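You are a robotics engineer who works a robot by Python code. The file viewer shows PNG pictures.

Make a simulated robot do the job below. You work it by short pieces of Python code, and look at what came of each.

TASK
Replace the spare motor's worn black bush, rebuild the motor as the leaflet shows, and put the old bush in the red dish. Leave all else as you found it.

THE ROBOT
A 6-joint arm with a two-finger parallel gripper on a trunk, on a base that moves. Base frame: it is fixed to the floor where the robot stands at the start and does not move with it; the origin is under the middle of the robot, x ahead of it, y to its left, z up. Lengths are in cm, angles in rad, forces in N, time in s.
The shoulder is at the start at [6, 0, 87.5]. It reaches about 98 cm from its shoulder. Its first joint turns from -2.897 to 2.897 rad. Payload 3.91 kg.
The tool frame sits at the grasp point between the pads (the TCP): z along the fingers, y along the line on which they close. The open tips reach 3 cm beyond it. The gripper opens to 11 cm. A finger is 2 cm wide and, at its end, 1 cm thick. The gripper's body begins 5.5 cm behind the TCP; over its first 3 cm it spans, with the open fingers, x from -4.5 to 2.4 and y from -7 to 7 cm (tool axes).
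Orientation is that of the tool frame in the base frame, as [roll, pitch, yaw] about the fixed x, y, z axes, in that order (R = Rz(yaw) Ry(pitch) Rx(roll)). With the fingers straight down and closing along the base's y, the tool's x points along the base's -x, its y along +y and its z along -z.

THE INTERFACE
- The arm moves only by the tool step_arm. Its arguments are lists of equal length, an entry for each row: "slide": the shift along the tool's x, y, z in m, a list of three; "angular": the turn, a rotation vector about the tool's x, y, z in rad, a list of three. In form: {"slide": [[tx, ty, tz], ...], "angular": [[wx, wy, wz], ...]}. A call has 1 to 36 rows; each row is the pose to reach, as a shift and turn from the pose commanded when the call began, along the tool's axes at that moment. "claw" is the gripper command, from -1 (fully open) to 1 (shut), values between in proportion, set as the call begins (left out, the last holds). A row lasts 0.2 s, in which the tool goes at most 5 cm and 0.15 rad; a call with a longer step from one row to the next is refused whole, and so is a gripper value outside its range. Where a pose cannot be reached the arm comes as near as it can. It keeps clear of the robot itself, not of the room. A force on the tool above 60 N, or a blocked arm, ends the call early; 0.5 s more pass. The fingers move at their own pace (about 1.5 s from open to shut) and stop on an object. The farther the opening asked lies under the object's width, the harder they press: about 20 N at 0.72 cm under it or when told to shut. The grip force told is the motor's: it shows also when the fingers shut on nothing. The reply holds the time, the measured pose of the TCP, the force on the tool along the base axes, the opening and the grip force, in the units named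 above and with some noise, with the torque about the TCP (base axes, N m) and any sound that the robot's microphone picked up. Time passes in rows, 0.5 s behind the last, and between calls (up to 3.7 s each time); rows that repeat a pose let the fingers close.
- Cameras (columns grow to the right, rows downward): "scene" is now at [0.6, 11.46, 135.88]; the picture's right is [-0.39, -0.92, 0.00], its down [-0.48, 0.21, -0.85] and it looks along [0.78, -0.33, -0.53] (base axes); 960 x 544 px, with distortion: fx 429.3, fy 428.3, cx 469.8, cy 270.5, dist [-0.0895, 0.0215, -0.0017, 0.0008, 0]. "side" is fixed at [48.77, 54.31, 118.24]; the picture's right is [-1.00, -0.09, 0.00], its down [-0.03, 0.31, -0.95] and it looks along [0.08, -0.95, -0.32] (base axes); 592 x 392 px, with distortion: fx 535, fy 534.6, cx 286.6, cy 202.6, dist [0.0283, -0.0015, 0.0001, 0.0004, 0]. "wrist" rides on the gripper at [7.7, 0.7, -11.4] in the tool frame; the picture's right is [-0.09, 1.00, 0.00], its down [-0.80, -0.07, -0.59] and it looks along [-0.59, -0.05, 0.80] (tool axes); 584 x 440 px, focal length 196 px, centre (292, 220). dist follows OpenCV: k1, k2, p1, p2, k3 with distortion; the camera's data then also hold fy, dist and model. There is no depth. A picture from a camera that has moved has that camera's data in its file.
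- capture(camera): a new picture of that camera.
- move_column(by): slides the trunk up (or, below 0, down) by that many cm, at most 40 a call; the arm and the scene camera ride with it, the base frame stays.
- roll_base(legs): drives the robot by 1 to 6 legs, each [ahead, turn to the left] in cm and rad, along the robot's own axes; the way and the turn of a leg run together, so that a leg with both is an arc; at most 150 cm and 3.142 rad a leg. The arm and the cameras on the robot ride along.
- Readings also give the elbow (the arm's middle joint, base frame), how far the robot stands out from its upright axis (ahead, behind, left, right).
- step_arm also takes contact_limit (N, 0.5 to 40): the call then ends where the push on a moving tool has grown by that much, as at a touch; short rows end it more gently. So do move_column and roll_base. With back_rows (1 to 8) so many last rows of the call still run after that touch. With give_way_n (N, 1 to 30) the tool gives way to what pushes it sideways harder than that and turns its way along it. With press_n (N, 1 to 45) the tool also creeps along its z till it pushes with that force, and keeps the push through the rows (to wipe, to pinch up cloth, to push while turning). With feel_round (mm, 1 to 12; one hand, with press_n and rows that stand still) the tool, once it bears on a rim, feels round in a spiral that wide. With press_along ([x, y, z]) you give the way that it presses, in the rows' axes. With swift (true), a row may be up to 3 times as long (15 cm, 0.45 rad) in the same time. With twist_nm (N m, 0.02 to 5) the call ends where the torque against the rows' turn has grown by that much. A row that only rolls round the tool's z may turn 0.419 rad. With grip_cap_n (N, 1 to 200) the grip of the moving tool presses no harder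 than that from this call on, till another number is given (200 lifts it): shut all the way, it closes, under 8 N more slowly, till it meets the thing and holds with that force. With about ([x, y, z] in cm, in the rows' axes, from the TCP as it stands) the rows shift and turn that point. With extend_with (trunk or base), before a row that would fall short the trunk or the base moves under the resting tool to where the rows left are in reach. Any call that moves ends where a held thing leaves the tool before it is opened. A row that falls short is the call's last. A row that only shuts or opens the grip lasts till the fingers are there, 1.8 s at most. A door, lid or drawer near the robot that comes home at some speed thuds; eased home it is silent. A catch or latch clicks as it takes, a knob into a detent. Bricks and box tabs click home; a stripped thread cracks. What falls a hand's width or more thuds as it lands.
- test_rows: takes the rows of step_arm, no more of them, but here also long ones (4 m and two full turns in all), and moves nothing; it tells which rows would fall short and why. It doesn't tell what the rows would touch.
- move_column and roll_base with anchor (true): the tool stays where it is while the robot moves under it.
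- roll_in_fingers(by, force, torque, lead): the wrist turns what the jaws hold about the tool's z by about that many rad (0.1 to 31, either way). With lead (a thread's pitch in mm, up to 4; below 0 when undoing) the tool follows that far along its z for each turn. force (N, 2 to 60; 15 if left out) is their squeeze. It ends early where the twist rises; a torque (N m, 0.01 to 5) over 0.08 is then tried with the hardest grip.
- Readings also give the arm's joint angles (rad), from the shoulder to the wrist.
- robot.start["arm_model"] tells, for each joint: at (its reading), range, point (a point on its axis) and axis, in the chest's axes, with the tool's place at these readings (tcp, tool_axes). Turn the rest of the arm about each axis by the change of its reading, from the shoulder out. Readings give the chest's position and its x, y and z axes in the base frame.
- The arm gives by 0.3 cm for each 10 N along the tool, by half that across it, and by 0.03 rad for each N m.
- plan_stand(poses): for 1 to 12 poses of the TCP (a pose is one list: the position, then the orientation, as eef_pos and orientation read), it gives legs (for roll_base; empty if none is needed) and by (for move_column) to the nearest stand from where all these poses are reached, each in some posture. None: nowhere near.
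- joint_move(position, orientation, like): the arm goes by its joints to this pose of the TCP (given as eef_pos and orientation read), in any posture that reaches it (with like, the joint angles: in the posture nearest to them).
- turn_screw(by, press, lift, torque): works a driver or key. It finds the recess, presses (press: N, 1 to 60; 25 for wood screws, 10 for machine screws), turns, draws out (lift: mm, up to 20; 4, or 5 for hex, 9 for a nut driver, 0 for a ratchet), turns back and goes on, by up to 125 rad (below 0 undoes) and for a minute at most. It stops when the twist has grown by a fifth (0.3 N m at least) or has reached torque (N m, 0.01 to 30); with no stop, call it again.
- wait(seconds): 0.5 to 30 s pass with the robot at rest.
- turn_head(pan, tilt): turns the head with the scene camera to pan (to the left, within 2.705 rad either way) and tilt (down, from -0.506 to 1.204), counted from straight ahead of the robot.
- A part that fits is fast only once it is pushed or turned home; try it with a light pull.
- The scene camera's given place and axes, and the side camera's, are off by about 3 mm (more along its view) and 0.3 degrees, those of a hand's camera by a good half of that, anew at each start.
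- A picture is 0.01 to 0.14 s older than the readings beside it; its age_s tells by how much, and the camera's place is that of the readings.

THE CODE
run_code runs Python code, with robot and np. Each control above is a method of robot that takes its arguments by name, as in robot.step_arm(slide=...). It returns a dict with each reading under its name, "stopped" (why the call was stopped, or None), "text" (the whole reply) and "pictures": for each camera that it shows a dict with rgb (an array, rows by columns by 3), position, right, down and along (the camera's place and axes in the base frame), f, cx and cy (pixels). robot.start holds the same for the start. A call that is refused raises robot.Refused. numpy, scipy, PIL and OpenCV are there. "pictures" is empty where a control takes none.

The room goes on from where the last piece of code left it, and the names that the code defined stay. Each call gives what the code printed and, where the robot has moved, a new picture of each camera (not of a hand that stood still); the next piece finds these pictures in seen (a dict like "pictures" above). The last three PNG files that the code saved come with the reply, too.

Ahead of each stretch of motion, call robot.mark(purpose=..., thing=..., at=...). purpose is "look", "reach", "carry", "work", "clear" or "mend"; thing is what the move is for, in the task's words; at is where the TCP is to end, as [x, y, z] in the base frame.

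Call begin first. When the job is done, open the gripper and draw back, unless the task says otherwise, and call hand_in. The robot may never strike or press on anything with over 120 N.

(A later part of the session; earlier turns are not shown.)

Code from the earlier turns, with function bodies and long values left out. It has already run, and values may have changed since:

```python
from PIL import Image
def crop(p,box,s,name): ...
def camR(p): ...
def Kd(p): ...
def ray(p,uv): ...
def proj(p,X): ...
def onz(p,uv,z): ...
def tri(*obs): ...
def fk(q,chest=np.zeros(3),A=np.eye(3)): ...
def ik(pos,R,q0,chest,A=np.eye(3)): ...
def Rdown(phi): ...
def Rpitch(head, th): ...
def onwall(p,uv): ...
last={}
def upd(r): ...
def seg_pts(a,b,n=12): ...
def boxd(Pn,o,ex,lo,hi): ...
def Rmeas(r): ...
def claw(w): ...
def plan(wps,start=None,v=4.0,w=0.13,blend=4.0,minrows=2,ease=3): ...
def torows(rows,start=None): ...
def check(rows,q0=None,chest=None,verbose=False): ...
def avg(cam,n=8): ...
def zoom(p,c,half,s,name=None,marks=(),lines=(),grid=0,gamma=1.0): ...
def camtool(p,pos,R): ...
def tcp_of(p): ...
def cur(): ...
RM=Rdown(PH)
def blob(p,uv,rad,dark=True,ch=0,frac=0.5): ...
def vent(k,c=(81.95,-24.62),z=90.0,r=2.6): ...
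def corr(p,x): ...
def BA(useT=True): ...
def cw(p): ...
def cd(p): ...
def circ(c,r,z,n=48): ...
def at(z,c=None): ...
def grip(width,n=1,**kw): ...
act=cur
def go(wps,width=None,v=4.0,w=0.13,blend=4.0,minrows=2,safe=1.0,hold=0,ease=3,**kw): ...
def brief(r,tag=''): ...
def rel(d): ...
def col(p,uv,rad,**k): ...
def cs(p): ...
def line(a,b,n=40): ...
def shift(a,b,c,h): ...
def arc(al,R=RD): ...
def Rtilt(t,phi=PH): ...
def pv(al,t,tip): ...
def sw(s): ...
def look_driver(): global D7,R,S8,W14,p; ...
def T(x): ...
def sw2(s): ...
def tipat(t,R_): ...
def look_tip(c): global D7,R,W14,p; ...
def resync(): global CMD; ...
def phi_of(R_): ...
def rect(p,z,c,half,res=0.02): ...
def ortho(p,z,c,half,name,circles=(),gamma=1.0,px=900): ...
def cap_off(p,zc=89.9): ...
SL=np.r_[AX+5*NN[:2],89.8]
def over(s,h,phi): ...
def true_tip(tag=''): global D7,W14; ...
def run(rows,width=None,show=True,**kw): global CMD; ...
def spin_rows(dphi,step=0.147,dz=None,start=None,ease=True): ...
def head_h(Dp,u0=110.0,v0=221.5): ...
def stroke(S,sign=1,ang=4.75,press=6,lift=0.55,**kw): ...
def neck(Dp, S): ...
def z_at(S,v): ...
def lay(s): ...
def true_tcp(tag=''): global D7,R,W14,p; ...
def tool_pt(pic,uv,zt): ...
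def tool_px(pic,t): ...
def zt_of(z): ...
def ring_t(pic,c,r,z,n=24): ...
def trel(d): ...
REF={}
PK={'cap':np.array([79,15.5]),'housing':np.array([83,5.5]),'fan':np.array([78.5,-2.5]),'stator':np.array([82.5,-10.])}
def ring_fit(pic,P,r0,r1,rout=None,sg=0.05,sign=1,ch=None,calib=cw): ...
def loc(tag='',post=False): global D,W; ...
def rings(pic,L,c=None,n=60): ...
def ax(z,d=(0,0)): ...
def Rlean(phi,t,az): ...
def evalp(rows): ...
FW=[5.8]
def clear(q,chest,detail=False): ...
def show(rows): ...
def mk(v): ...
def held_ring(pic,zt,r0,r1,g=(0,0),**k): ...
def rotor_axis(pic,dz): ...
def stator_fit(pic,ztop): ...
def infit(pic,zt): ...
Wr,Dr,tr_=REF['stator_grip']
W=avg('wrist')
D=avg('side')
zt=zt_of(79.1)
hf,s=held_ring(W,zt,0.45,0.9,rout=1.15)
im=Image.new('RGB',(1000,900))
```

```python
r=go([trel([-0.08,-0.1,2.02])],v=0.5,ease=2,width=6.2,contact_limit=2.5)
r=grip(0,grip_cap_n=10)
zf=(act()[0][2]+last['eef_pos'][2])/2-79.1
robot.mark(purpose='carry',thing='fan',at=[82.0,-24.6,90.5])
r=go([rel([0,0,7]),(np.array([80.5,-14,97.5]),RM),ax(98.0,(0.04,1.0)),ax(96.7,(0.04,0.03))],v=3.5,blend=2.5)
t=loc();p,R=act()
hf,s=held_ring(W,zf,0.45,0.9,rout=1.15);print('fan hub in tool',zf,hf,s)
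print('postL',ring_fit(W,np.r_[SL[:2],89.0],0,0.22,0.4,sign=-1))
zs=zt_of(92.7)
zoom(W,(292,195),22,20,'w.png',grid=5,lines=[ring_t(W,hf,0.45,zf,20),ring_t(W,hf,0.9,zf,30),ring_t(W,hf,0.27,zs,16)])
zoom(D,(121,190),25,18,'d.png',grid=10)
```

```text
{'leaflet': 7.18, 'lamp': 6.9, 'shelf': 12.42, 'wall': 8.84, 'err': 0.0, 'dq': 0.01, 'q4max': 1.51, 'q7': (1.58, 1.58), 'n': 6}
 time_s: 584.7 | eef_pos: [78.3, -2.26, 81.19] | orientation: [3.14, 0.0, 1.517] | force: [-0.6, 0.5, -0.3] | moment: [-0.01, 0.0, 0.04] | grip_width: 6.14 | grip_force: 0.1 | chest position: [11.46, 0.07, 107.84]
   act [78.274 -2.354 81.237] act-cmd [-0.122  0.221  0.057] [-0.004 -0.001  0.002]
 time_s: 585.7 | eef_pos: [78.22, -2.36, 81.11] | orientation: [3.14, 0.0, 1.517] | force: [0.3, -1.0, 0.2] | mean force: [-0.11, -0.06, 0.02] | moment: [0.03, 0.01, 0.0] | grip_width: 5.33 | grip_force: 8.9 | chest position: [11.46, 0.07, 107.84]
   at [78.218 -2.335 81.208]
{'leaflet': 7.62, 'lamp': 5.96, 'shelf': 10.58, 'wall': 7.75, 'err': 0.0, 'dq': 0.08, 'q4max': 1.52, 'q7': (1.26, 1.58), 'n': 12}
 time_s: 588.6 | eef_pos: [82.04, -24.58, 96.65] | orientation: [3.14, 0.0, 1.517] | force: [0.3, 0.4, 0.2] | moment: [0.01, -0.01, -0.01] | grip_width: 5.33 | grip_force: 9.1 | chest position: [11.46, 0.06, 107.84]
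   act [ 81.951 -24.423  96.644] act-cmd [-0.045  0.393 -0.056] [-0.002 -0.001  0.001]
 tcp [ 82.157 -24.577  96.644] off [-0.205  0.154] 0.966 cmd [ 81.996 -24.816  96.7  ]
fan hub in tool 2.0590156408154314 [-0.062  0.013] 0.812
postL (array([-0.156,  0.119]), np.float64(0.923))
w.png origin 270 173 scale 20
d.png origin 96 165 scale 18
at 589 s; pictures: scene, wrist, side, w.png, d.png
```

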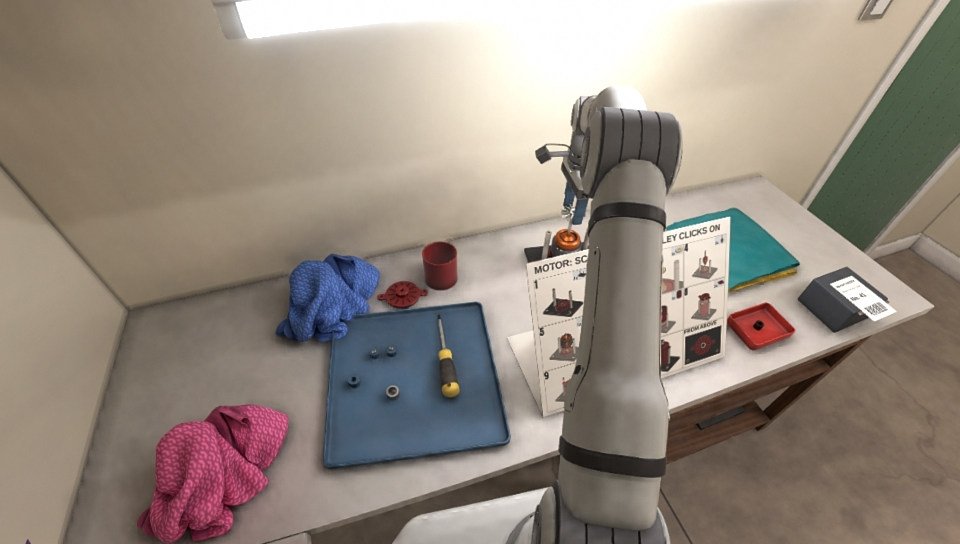

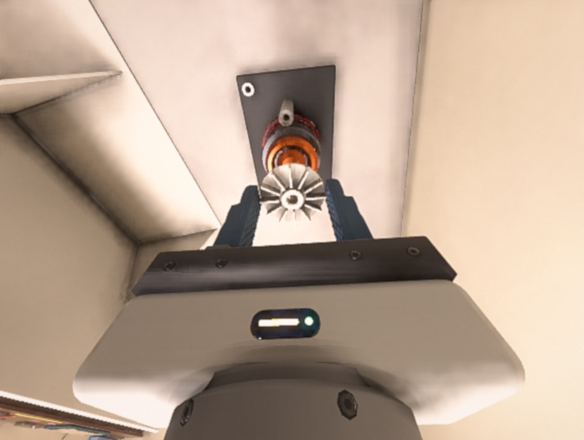

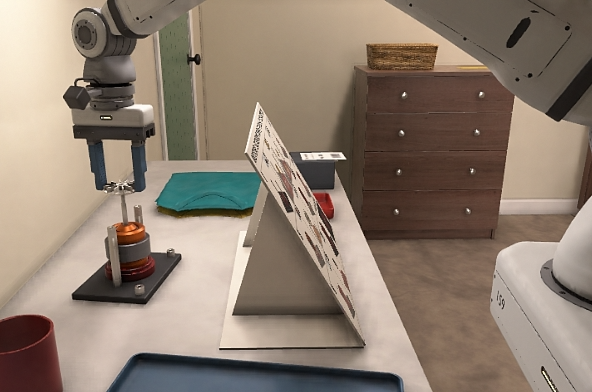

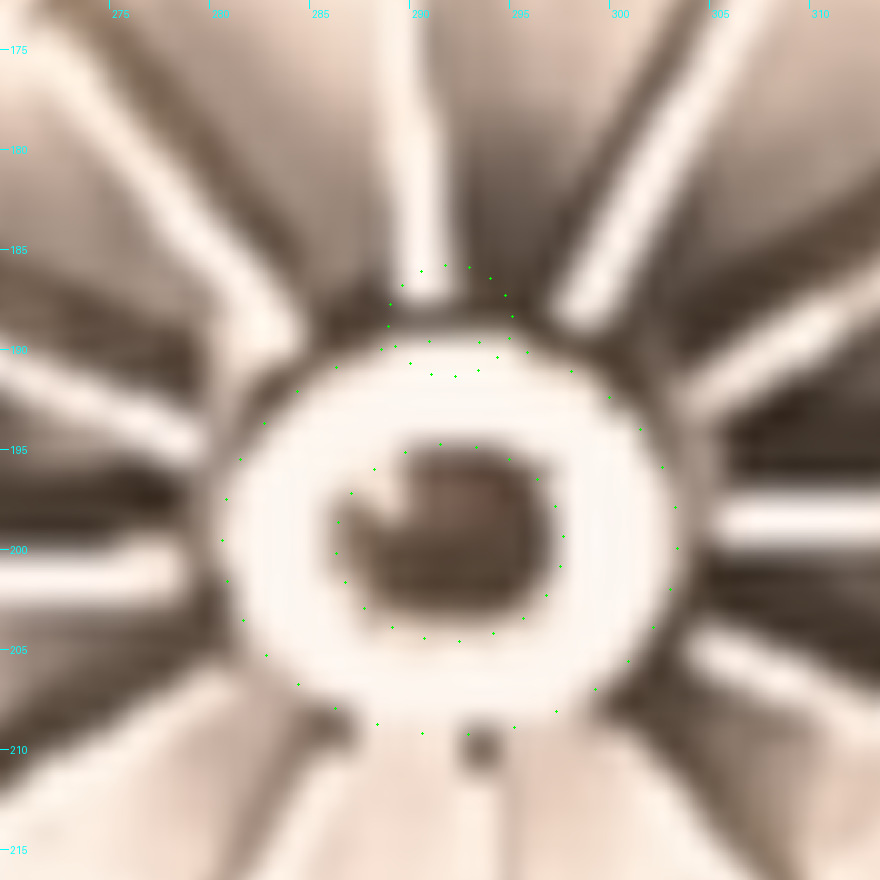

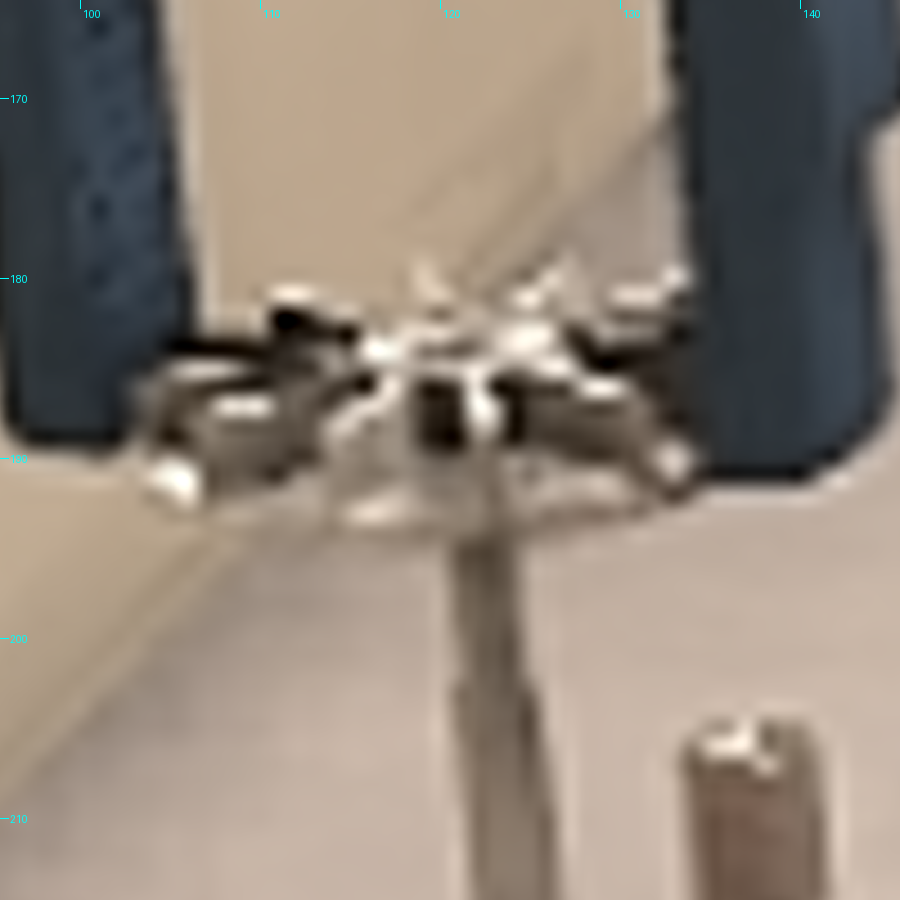

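```python
r=go([(np.array([81.94,-24.79,96.3]),RM),(np.array([81.94,-24.79,94.6]),RM)],v=0.25,ease=2,blend=0.1,contact_limit=2.5)
t=loc();p,R=act()
hf,s=held_ring(W,zf,0.45,0.9,rout=1.15);print('fan hub in tool',zf,hf,s)
print('postL',ring_fit(W,np.r_[SL[:2],89.0],0,0.22,0.4,sign=-1))
zs=zt_of(92.7)
zoom(W,(292,195),22,20,'w.png',grid=5,gamma=1.5,lines=[ring_t(W,hf,0.45,zf,20),ring_t(W,hf,0.9,zf,30),ring_t(W,hf,0.27,zs,16)])
zoom(D,(121,200),25,18,'d.png',grid=10)
```

```text
{'leaflet': 12.19, 'lamp': 8.98, 'shelf': 13.94, 'wall': 7.82, 'err': 0.0, 'dq': 0.0, 'q4max': 1.11, 'q7': (1.26, 1.26), 'n': 11}
 time_s: 591.2 | eef_pos: [81.93, -24.48, 94.6] | orientation: [3.14, 0.0, 1.517] | force: [0.3, 0.7, -0.1] | moment: [-0.01, -0.01, 0.0] | grip_width: 5.33 | grip_force: 9.1 | chest position: [11.46, 0.07, 107.84]
   act [ 81.94  -24.617  94.557] act-cmd [ 0.     0.173 -0.043] [-0.001 -0.002  0.003]
 tcp [ 81.877 -24.61   94.557] off [ 0.064 -0.008] 0.961 cmd [ 81.94 -24.79  94.6 ]
fan hub in tool 2.0590156408154314 [-0.075  0.01 ] 0.733
postL (array([ 0.072, -0.005]), np.float64(0.929))
w.png origin 270 173 scale 20
d.png origin 96 175 scale 18
at 591 s; pictures: scene, wrist, side, w.png, d.png
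```

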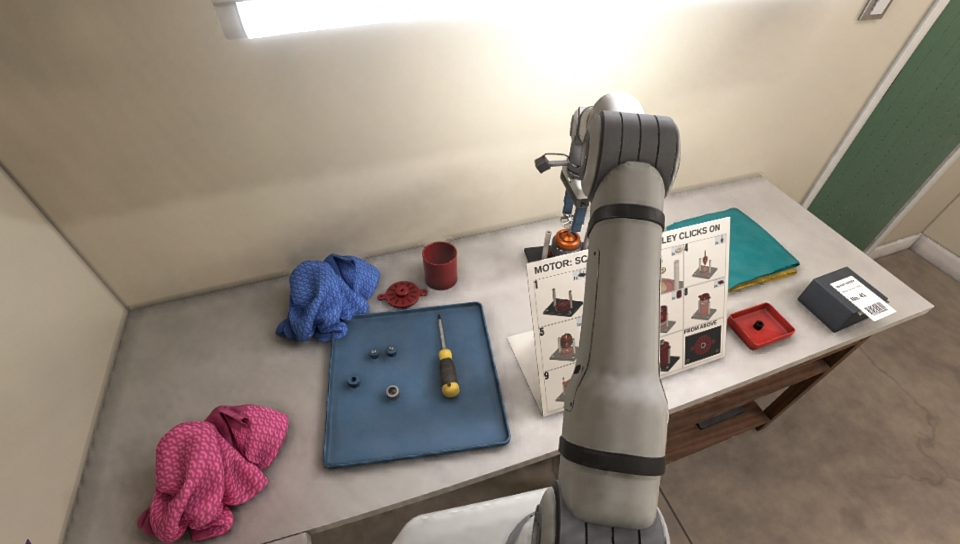

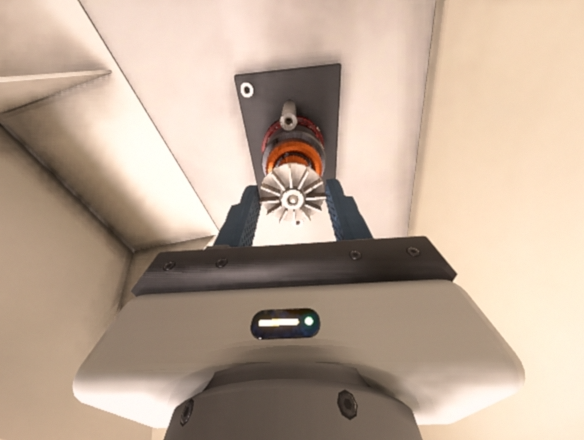

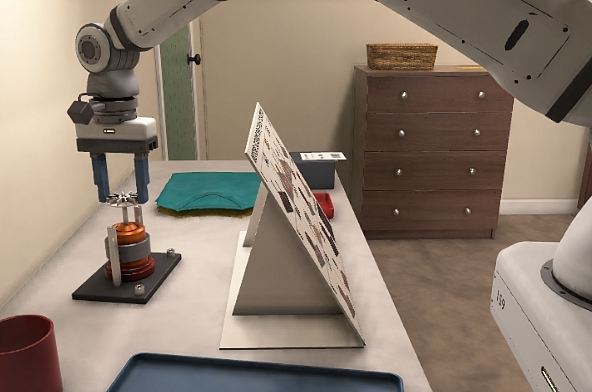

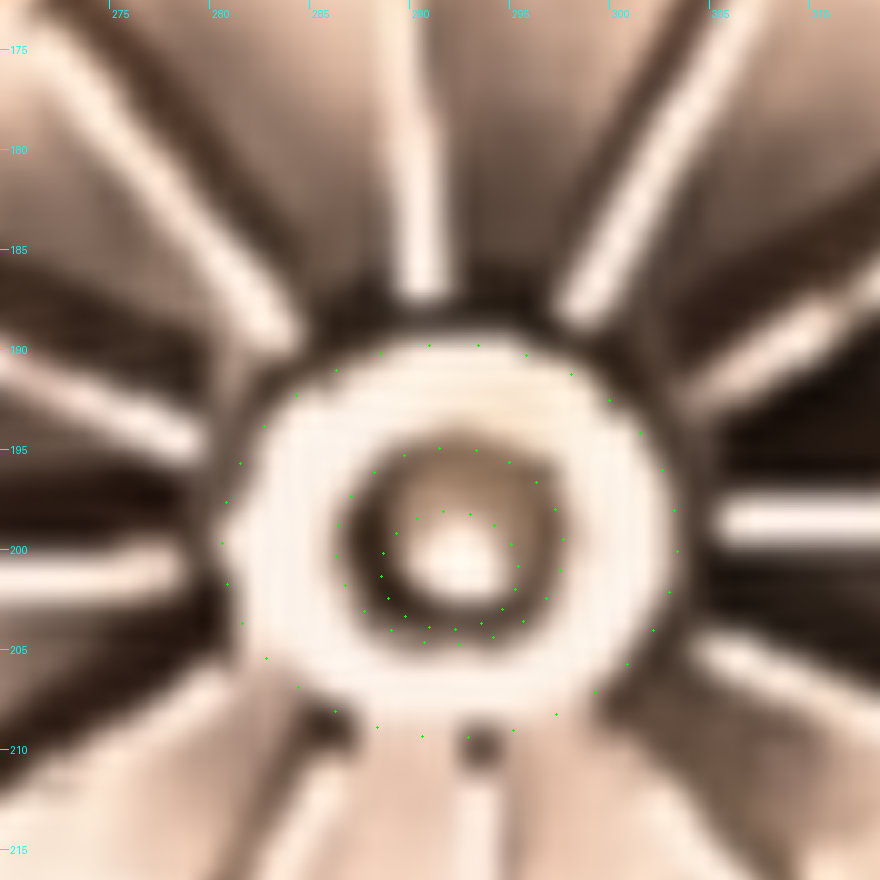

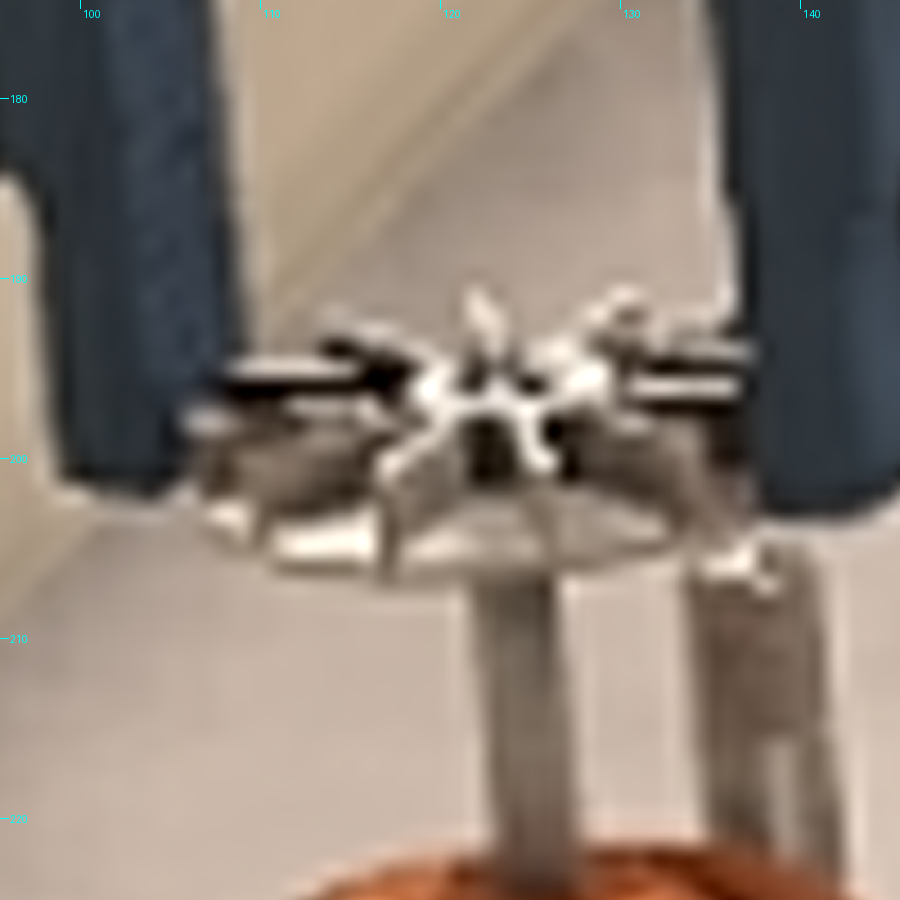

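```python
r=go([rel([0.05,0.02,-0.2]),rel([0.05,0.02,-1.0])],v=0.14,ease=1,blend=0.05,contact_limit=3)
if not r['stopped']:
    r=go([rel([0,0,-3.4])],v=0.35,ease=3,contact_limit=3)
t=loc();p,R=act()
Wr,Dr,tr_=REF['fan_grip'];print('ref tcp',tr_)
im=Image.new('RGB',(1000,1000))
im.paste(zoom(W,(292,195),50,5,gamma=0.9,grid=10),(0,0));im.paste(zoom(Wr,(292,195),50,5,gamma=0.9,grid=10),(500,0))
im.paste(zoom(D,(125,215),25,10,gamma=0.8,grid=10),(0,500));im.paste(zoom(Dr,(125,215),25,10,gamma=0.8,grid=10),(500,500));im.save('w.png')
```

```text
{'leaflet': 12.26, 'lamp': 9.27, 'shelf': 14.38, 'wall': 7.81, 'err': 0.0, 'dq': 0.0, 'q4max': 1.11, 'q7': (1.26, 1.26), 'n': 8}
 time_s: 593.1 | eef_pos: [82.09, -24.45, 93.6] | orientation: [3.14, 0.0, 1.517] | force: [-0.2, 0.9, 0.3] | moment: [0.0, -0.01, 0.01] | grip_width: 5.33 | grip_force: 9.0 | chest position: [11.46, 0.07, 107.84]
   act [ 82.028 -24.606  93.539] act-cmd [ 0.038  0.164 -0.061] [-0.001 -0.001  0.002]
{'leaflet': 10.24, 'lamp': 9.46, 'shelf': 14.64, 'wall': 7.81, 'err': 0.0, 'dq': 0.01, 'q4max': 1.12, 'q7': (1.26, 1.26), 'n': 13}
 time_s: 596.0 | eef_pos: [82.03, -24.44, 90.79] | orientation: [3.14, 0.0, 1.517] | force: [0.3, 0.4, 1.3] | moment: [0.05, 0.03, 0.02] | grip_width: 5.33 | grip_force: 9.4 | chest position: [11.45, 0.08, 107.84] | stopped in row 12: the force on the tool changed by as much as was asked; the commanded pose now lies on the row's line, as far along as the tool got
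   act [ 81.881 -24.486  90.687] act-cmd [-0.109  0.284  0.487] [-0.001 -0.003  0.002]
   cmd on line [ 81.99 -24.77  90.74]
 tcp [ 81.979 -24.541  90.687] off [-0.098  0.054] 0.935 cmd [ 81.99 -24.77  90.74]
ref tcp [ 82.141 -24.369  90.255]
at 596 s; pictures: scene, wrist, side, w.png
```

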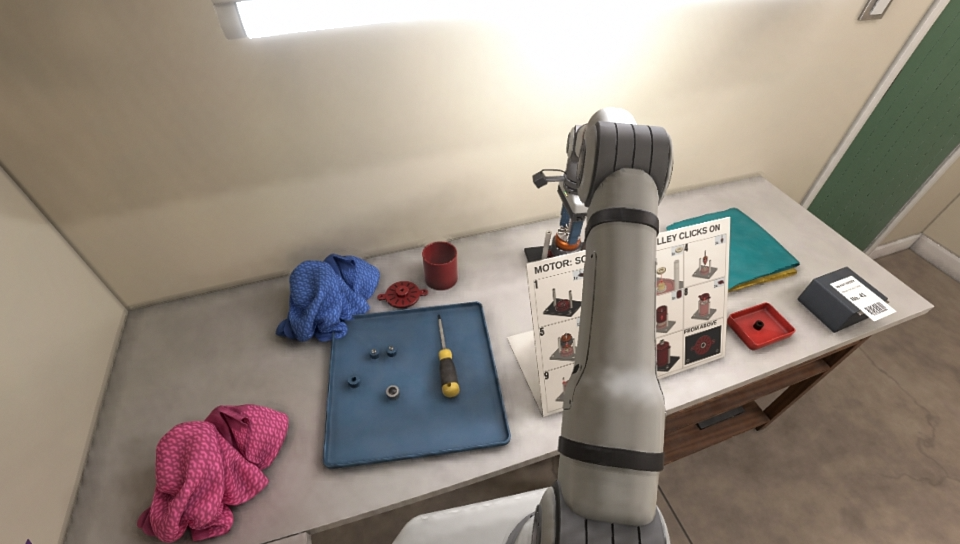

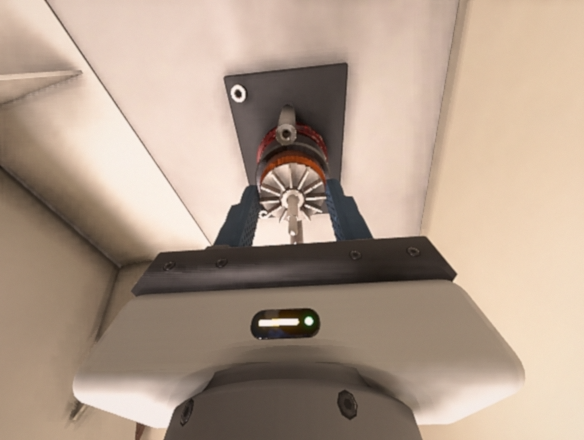

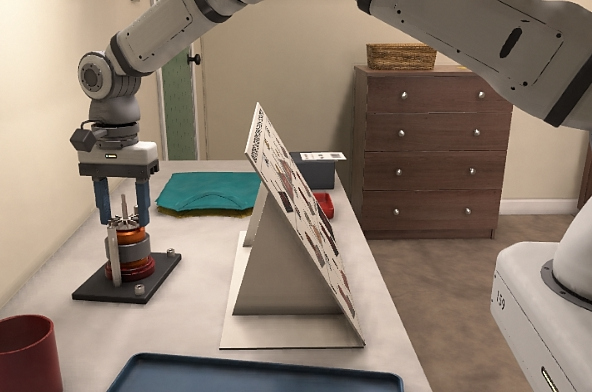

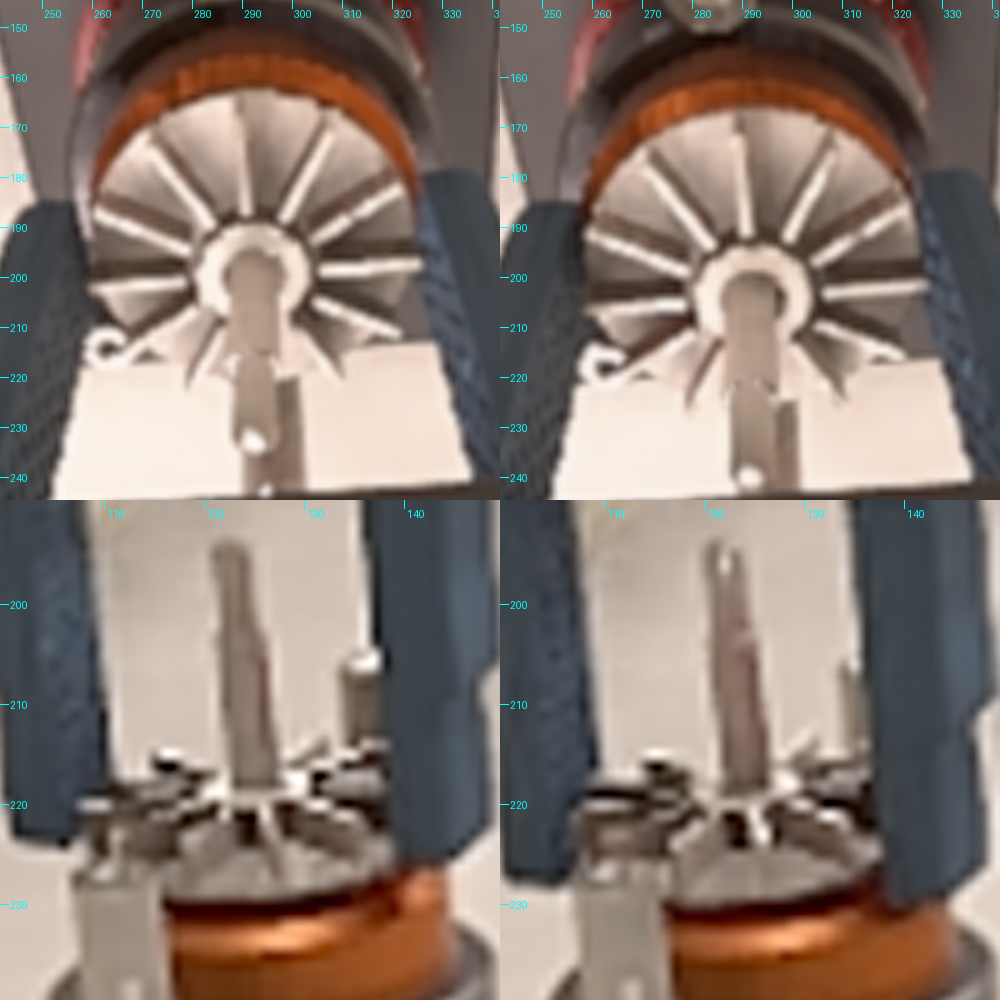

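```python
robot.mark(purpose='clear',thing='fan',at=[82.0,-24.6,94.5])
grip(6.4,grip_cap_n=200)
FW[0]=5.8
robot.mark(purpose='reach',thing='housing',at=[83,5.8,86.2])
r=go([rel([0,0,4]),(np.array([82.6,-10,95.]),RM),(at(93.5,PK['housing']),RM),(at(90.2,PK['housing']),RM)],v=3.5,blend=2.5,width=9.8)
W=avg('wrist');D=avg('side');p,R=act()
def hous_fit(pic,zt): return held_ring(pic,zt,3.62,3.95,rout=4.2,ch=[1,-1,0])
zt=zt_of(86.5);hh,s=hous_fit(W,zt);print(zt,hh,s)
zoom(W,(292,185),60,8,'w.png',grid=10,lines=[ring_t(W,hh,3.62,zt,50),ring_t(W,hh,3.95,zt,50)])
im=Image.new('RGB',(1000,900))
im.paste(zoom(D,(127,237),(31,56),8,gamma=0.8,grid=10),(0,0));im.paste(zoom(REF['nohousing'][1],(127,237),(31,56),8,gamma=0.8,grid=10),(500,0));im.save('d.png')
```

```text
time_s: 596.8 | eef_pos: [82.05, -24.44, 90.75] | orientation: [3.14, -0.002, 1.517] | force: [-0.2, -0.1, -0.7] | mean force: [-0.06, 0.3, 0.66] | moment: [-0.01, -0.03, 0.0] | grip_width: 6.43 | grip_force: 0.1 | chest position: [11.46, 0.07, 107.84]
   at [ 81.906 -24.495  90.646]
{'leaflet': 11.12, 'lamp': 5.78, 'shelf': 10.82, 'wall': 3.48, 'err': 0.0, 'dq': 0.05, 'q4max': 1.31, 'q7': (1.26, 1.71), 'n': 14}
 time_s: 600.2 | eef_pos: [82.91, 5.84, 90.15] | orientation: [-3.142, 0.002, 1.517] | force: [-0.9, 0.1, -0.1] | moment: [-0.01, 0.01, 0.0] | grip_width: 9.84 | grip_force: 0.1 | chest position: [11.46, 0.07, 107.84]
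   act [82.882  5.843 90.059] act-cmd [-0.118  0.343 -0.141] [-0.001 -0.001  0.002]
3.6044756487323752 [0.208 0.236] 0.768
w.png origin 232 125 scale 8
at 600 s; pictures: scene, wrist, side, w.png, d.png
```

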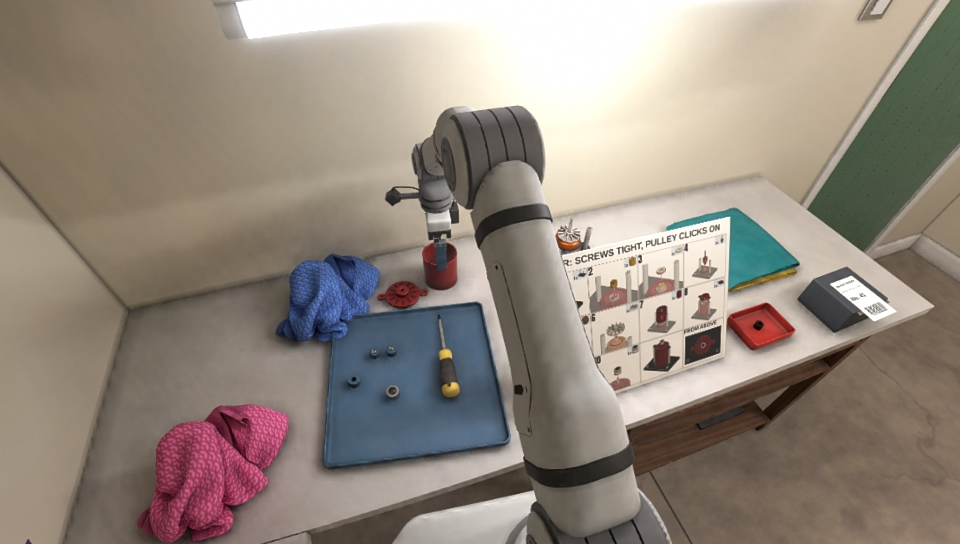

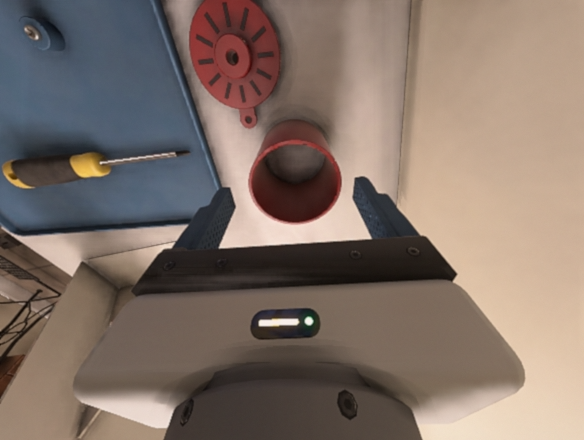

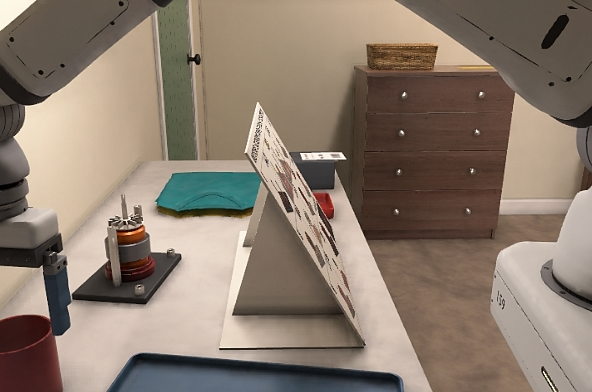

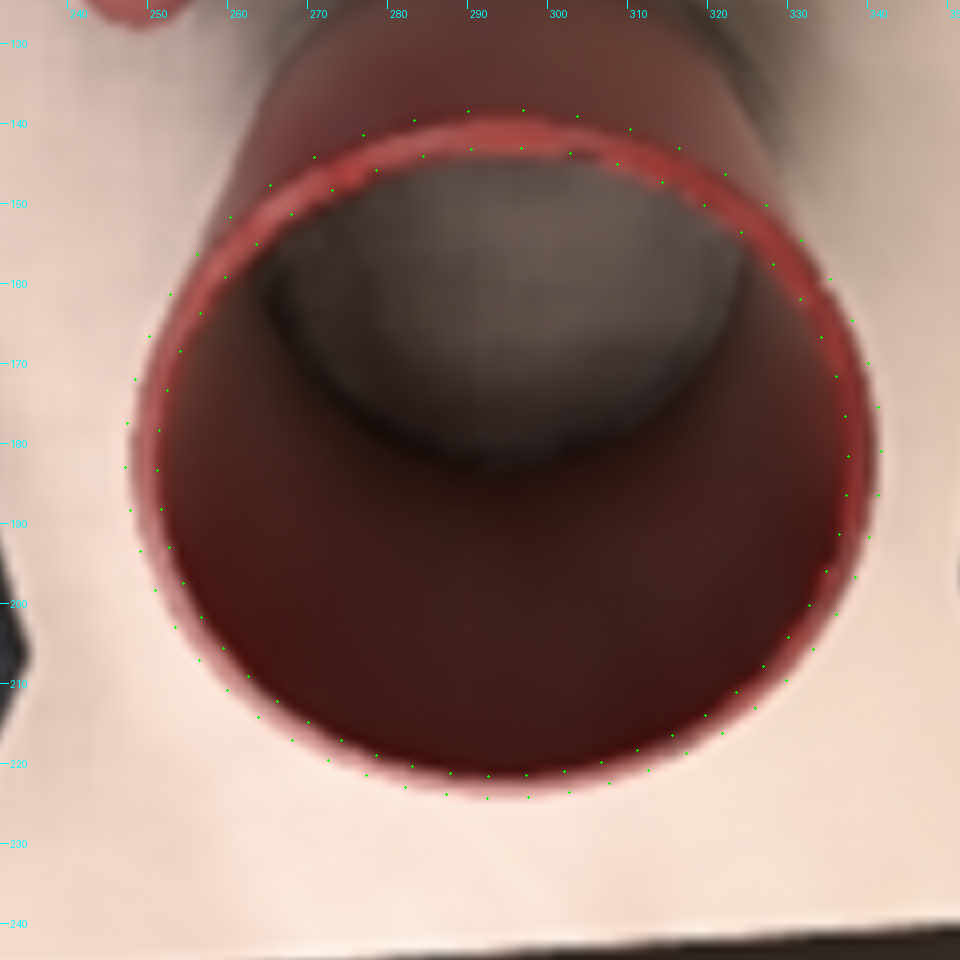

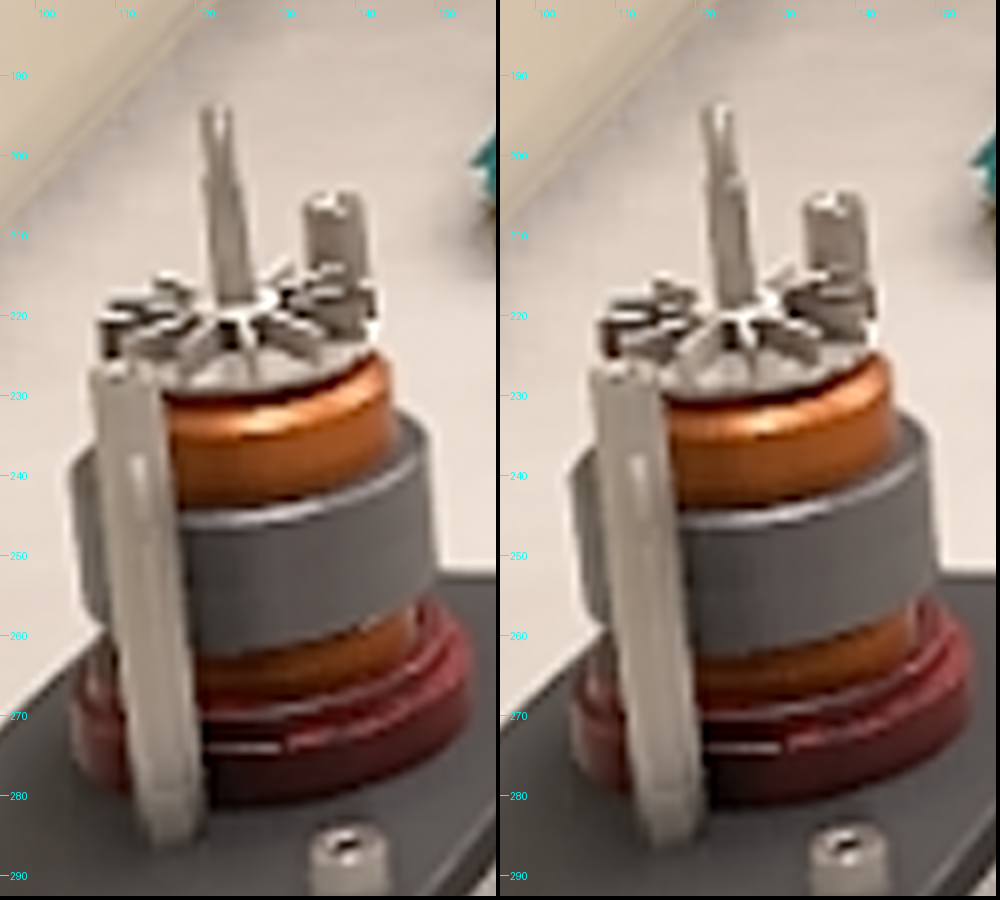

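```python
r=go([trel([0.12,0.17,3.92])],v=1.2,ease=2,width=9.1,contact_limit=4)
r=grip(0)
zh=(act()[0][2]+last['eef_pos'][2])/2;print('grip z',zh)
robot.mark(purpose='carry',thing='housing',at=[82.0,-24.6,88.8])
r=go([rel([0,0,8]),(np.array([82.4,-13,103.0]),RM),ax(103.0,(0.1,1.0)),ax(100.5,(0.04,0.03)),ax(98.2,(0.04,0.03))],v=3.5,blend=2.0)
t=loc();p,R=act()
print('in tool',hous_fit(W,zh-86.5),'ref',hous_fit(REF['housing_up4'][0],-0.28),hous_fit(REF['housing_up'][0],-0.28))
print('postL',ring_fit(W,np.r_[SL[:2],89.0],0,0.22,0.4,sign=-1))
Wr,Dr,tr_=REF['housing_up4'];print('ref tcp',tr_)
im=Image.new('RGB',(1000,1200))
im.paste(zoom(W,(292,180),(62.5,80),4,gamma=0.7,grid=10),(0,0));im.paste(zoom(Wr,(292,180),(62.5,80),4,gamma=0.7,grid=10),(500,0))
im.paste(zoom(D,(125,205),(41.6,46),6,gamma=0.8,grid=10),(0,640));im.paste(zoom(Dr,(125,225),(41.6,46),6,gamma=0.8,grid=10),(500,640));im.save('w.png')
```

```text
{'leaflet': 13.12, 'lamp': 6.52, 'shelf': 12.05, 'wall': 3.29, 'err': 0.0, 'dq': 0.02, 'q4max': 1.3, 'q7': (1.71, 1.71), 'n': 5}
 time_s: 602.3 | eef_pos: [83.22, 5.83, 86.11] | orientation: [-3.142, 0.002, 1.517] | force: [1.2, -0.1, 0.3] | moment: [-0.01, 0.0, 0.02] | grip_width: 9.13 | grip_force: 0.0 | chest position: [11.47, 0.07, 107.84]
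   act [83.17   5.843 86.177] act-cmd [-0.006  0.232 -0.103] [-0.002 -0.001  0.001]
 time_s: 603.8 | eef_pos: [83.2, 5.83, 86.12] | orientation: [-3.142, 0.002, 1.517] | force: [-1.0, 0.3, 0.7] | mean force: [-0.37, -0.07, 0.8] | moment: [-0.03, -0.01, 0.01] | grip_width: 7.96 | grip_force: 20.0 | chest position: [11.45, 0.07, 107.84]
   at [83.155  5.854 86.177]
grip z 86.14869240125117
{'leaflet': 12.41, 'lamp': 5.45, 'shelf': 10.29, 'wall': 3.29, 'err': 0.0, 'dq': 0.05, 'q4max': 1.3, 'q7': (1.26, 1.71), 'n': 16}
 time_s: 607.4 | eef_pos: [82.03, -24.69, 97.72] | orientation: [-3.14, 0.002, 1.517] | force: [0.9, -0.2, -1.5] | moment: [0.01, -0.01, -0.02] | grip_width: 7.96 | grip_force: 20.3 | chest position: [11.46, 0.06, 107.84]
   act [ 81.876 -24.726  97.71 ] act-cmd [-0.12  0.09 -0.49] [-0.001  0.001  0.002]
 tcp [ 82.06  -24.749  97.71 ] off [-0.184  0.023] 0.968 cmd [ 81.996 -24.816  98.2  ]
in tool (array([0.177, 0.015]), np.float64(0.519)) ref (array([0.133, 0.024]), np.float64(0.561)) (array([0.136, 0.013]), np.float64(0.579))
postL (array([-0.18 , -0.006]), np.float64(0.83))
ref tcp [ 82.017 -24.636  92.711]
at 607 s; pictures: scene, wrist, side, w.png
```

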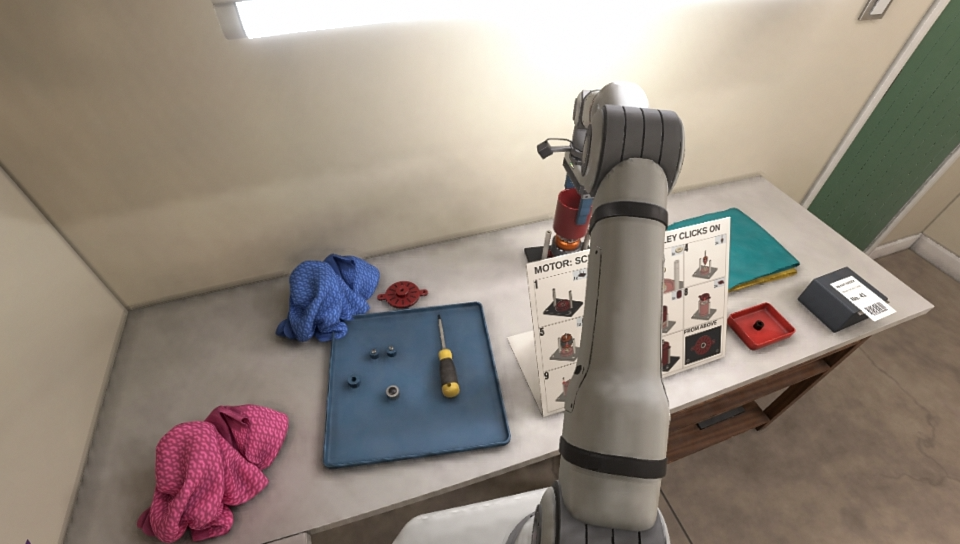

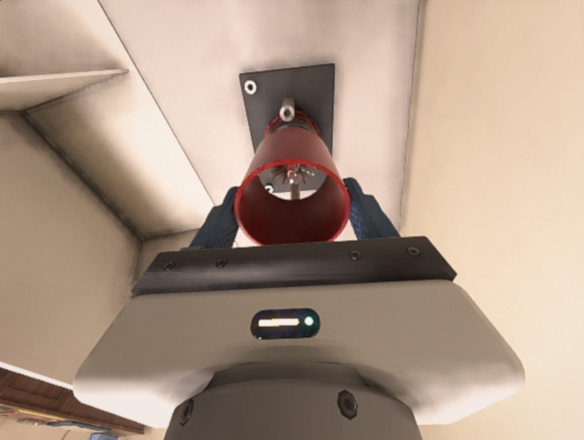

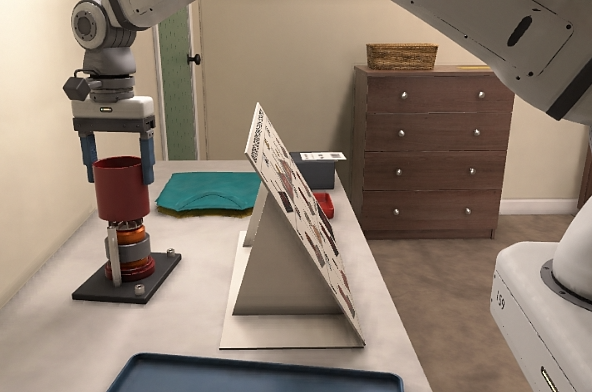

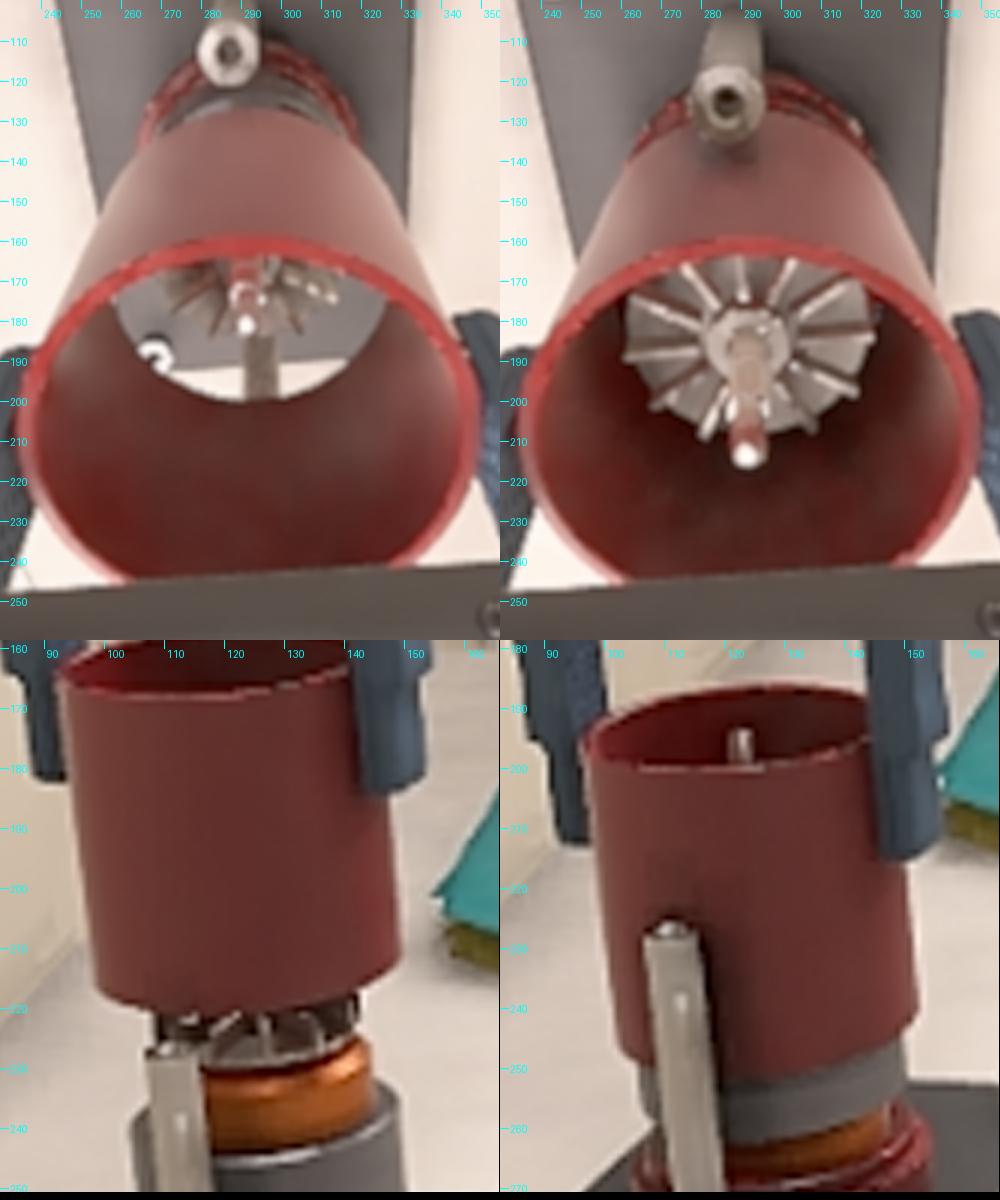

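```python
r=go([(np.array([81.96,-24.86,93.95]),RM)],v=0.5,ease=2,contact_limit=3)
t=loc();p,R=act()
print('postL',ring_fit(W,np.r_[SL[:2],89.0],0,0.22,0.4,sign=-1))
```

```text
{'leaflet': 12.22, 'lamp': 8.83, 'shelf': 13.68, 'wall': 7.81, 'err': 0.0, 'dq': 0.01, 'q4max': 1.11, 'q7': (1.26, 1.26), 'n': 11}
 time_s: 610.1 | eef_pos: [82.01, -24.54, 93.67] | orientation: [-3.14, 0.002, 1.517] | force: [-0.4, 0.6, -1.3] | moment: [-0.05, 0.0, -0.02] | grip_width: 7.96 | grip_force: 19.9 | chest position: [11.47, 0.06, 107.84]
   act [ 81.879 -24.582  93.766] act-cmd [-0.081  0.278 -0.184] [-0.002  0.002  0.002]
 tcp [ 81.996 -24.572  93.766] off [-0.117 -0.01 ] 0.961 cmd [ 81.96 -24.86  93.95]
postL (array([-0.094,  0.016]), np.float64(0.822))
at 610 s; pictures: scene, wrist, side
```

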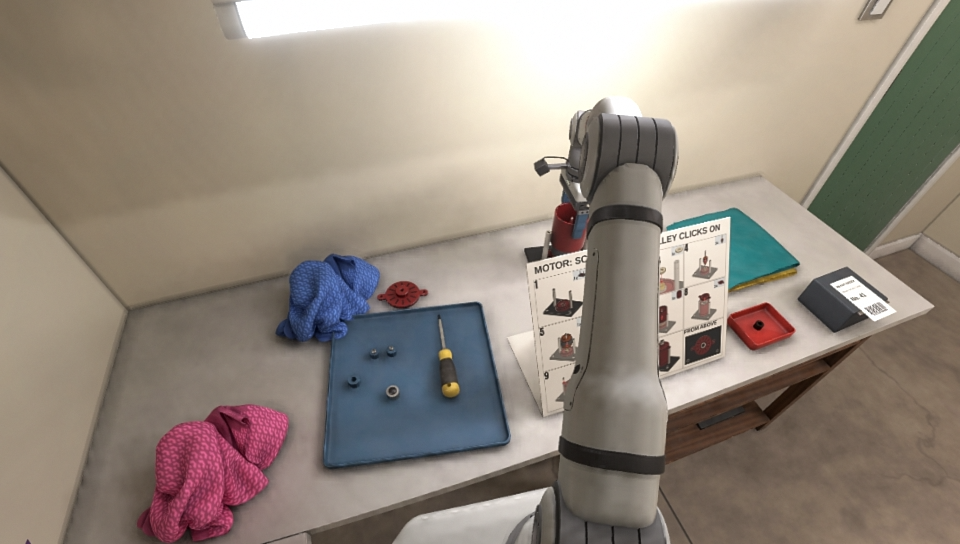

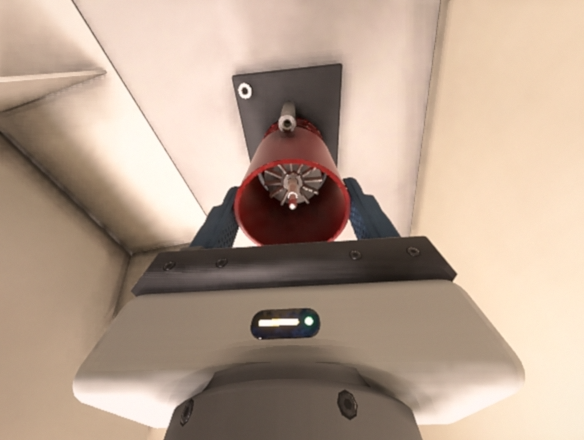

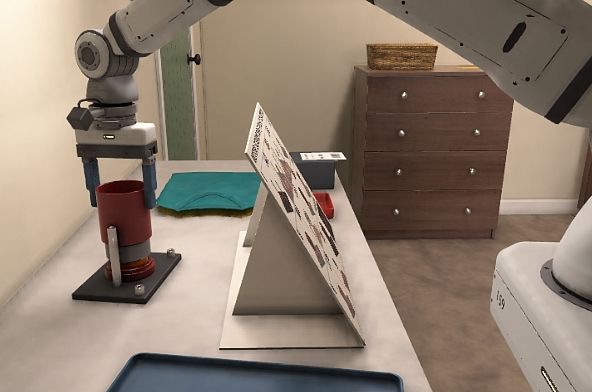

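```python
r=go([rel([0,-0.04,-0.15]),rel([0,-0.04,-0.9])],v=0.14,ease=1,blend=0.05,contact_limit=4)
if not r['stopped']:
    r=go([rel([0,0,-3.3])],v=0.4,ease=2,contact_limit=5)
if not r['stopped']:
    r=go([rel([0,0,-1.35])],v=0.15,ease=1,contact_limit=6)
t=loc();p,R=act()
Wr,Dr,tr_=REF['housing_grip'];print('ref tcp',tr_)
im=Image.new('RGB',(1000,1300))
im.paste(zoom(W,(292,180),(62.5,80),4,gamma=0.7,grid=10),(0,0));im.paste(zoom(Wr,(292,180),(62.5,80),4,gamma=0.7,grid=10),(500,0))
im.paste(zoom(D,(127,245),(35,46),7,gamma=0.7,grid=10),(0,640));im.paste(zoom(Dr,(127,245),(35,46),7,gamma=0.7,grid=10),(500,640));im.save('w.png')
```

```text
{'leaflet': 12.01, 'lamp': 9.4, 'shelf': 14.55, 'wall': 7.85, 'err': 0.0, 'dq': 0.0, 'q4max': 1.11, 'q7': (1.26, 1.26), 'n': 8}
 time_s: 612.3 | eef_pos: [81.96, -24.62, 93.0] | orientation: [-3.14, 0.002, 1.517] | force: [-1.3, 0.0, -1.1] | moment: [0.0, -0.02, 0.01] | grip_width: 7.96 | grip_force: 19.7 | chest position: [11.47, 0.06, 107.84]
   act [ 81.947 -24.749  93.04 ] act-cmd [-0.013  0.151 -0.01 ] [-0.002  0.002  0.002]
{'leaflet': 9.95, 'lamp': 9.59, 'shelf': 14.81, 'wall': 7.86, 'err': 0.0, 'dq': 0.01, 'q4max': 1.12, 'q7': (1.26, 1.26), 'n': 10}
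 time_s: 614.8 | eef_pos: [81.87, -24.65, 89.68] | orientation: [-3.142, 0.0, 1.517] | force: [-0.1, -0.1, -1.7] | moment: [0.06, -0.02, 0.0] | grip_width: 7.96 | grip_force: 19.5 | chest position: [11.48, 0.07, 107.84]
   act [ 81.865 -24.665  89.599] act-cmd [-0.095  0.235 -0.151] [-0.001 -0.     0.001]
{'leaflet': 9.12, 'lamp': 10.37, 'shelf': 15.81, 'wall': 7.86, 'err': 0.0, 'dq': 0.0, 'q4max': 1.13, 'q7': (1.26, 1.26), 'n': 10}
 time_s: 617.3 | eef_pos: [81.9, -24.56, 88.76] | orientation: [-3.14, 0.002, 1.517] | force: [-0.2, 0.2, -1.2] | moment: [0.03, -0.01, 0.05] | grip_width: 7.96 | grip_force: 20.0 | chest position: [11.47, 0.06, 107.84] | stopped in row 10: the force on the tool changed by as much as was asked; the commanded pose now lies on the row's line, as far along as the tool got
   act [ 81.925 -24.654  88.717] act-cmd [-0.035  0.246  0.317] [-0.002  0.001  0.001]
   cmd on line [ 81.96  -24.9    88.738]
 tcp [ 81.944 -24.678  88.717] off [-0.019  0.024] 0.925 cmd [ 81.96  -24.9    88.738]
ref tcp [ 82.067 -24.684  88.772]
at 617 s; pictures: scene, wrist, side, w.png
```

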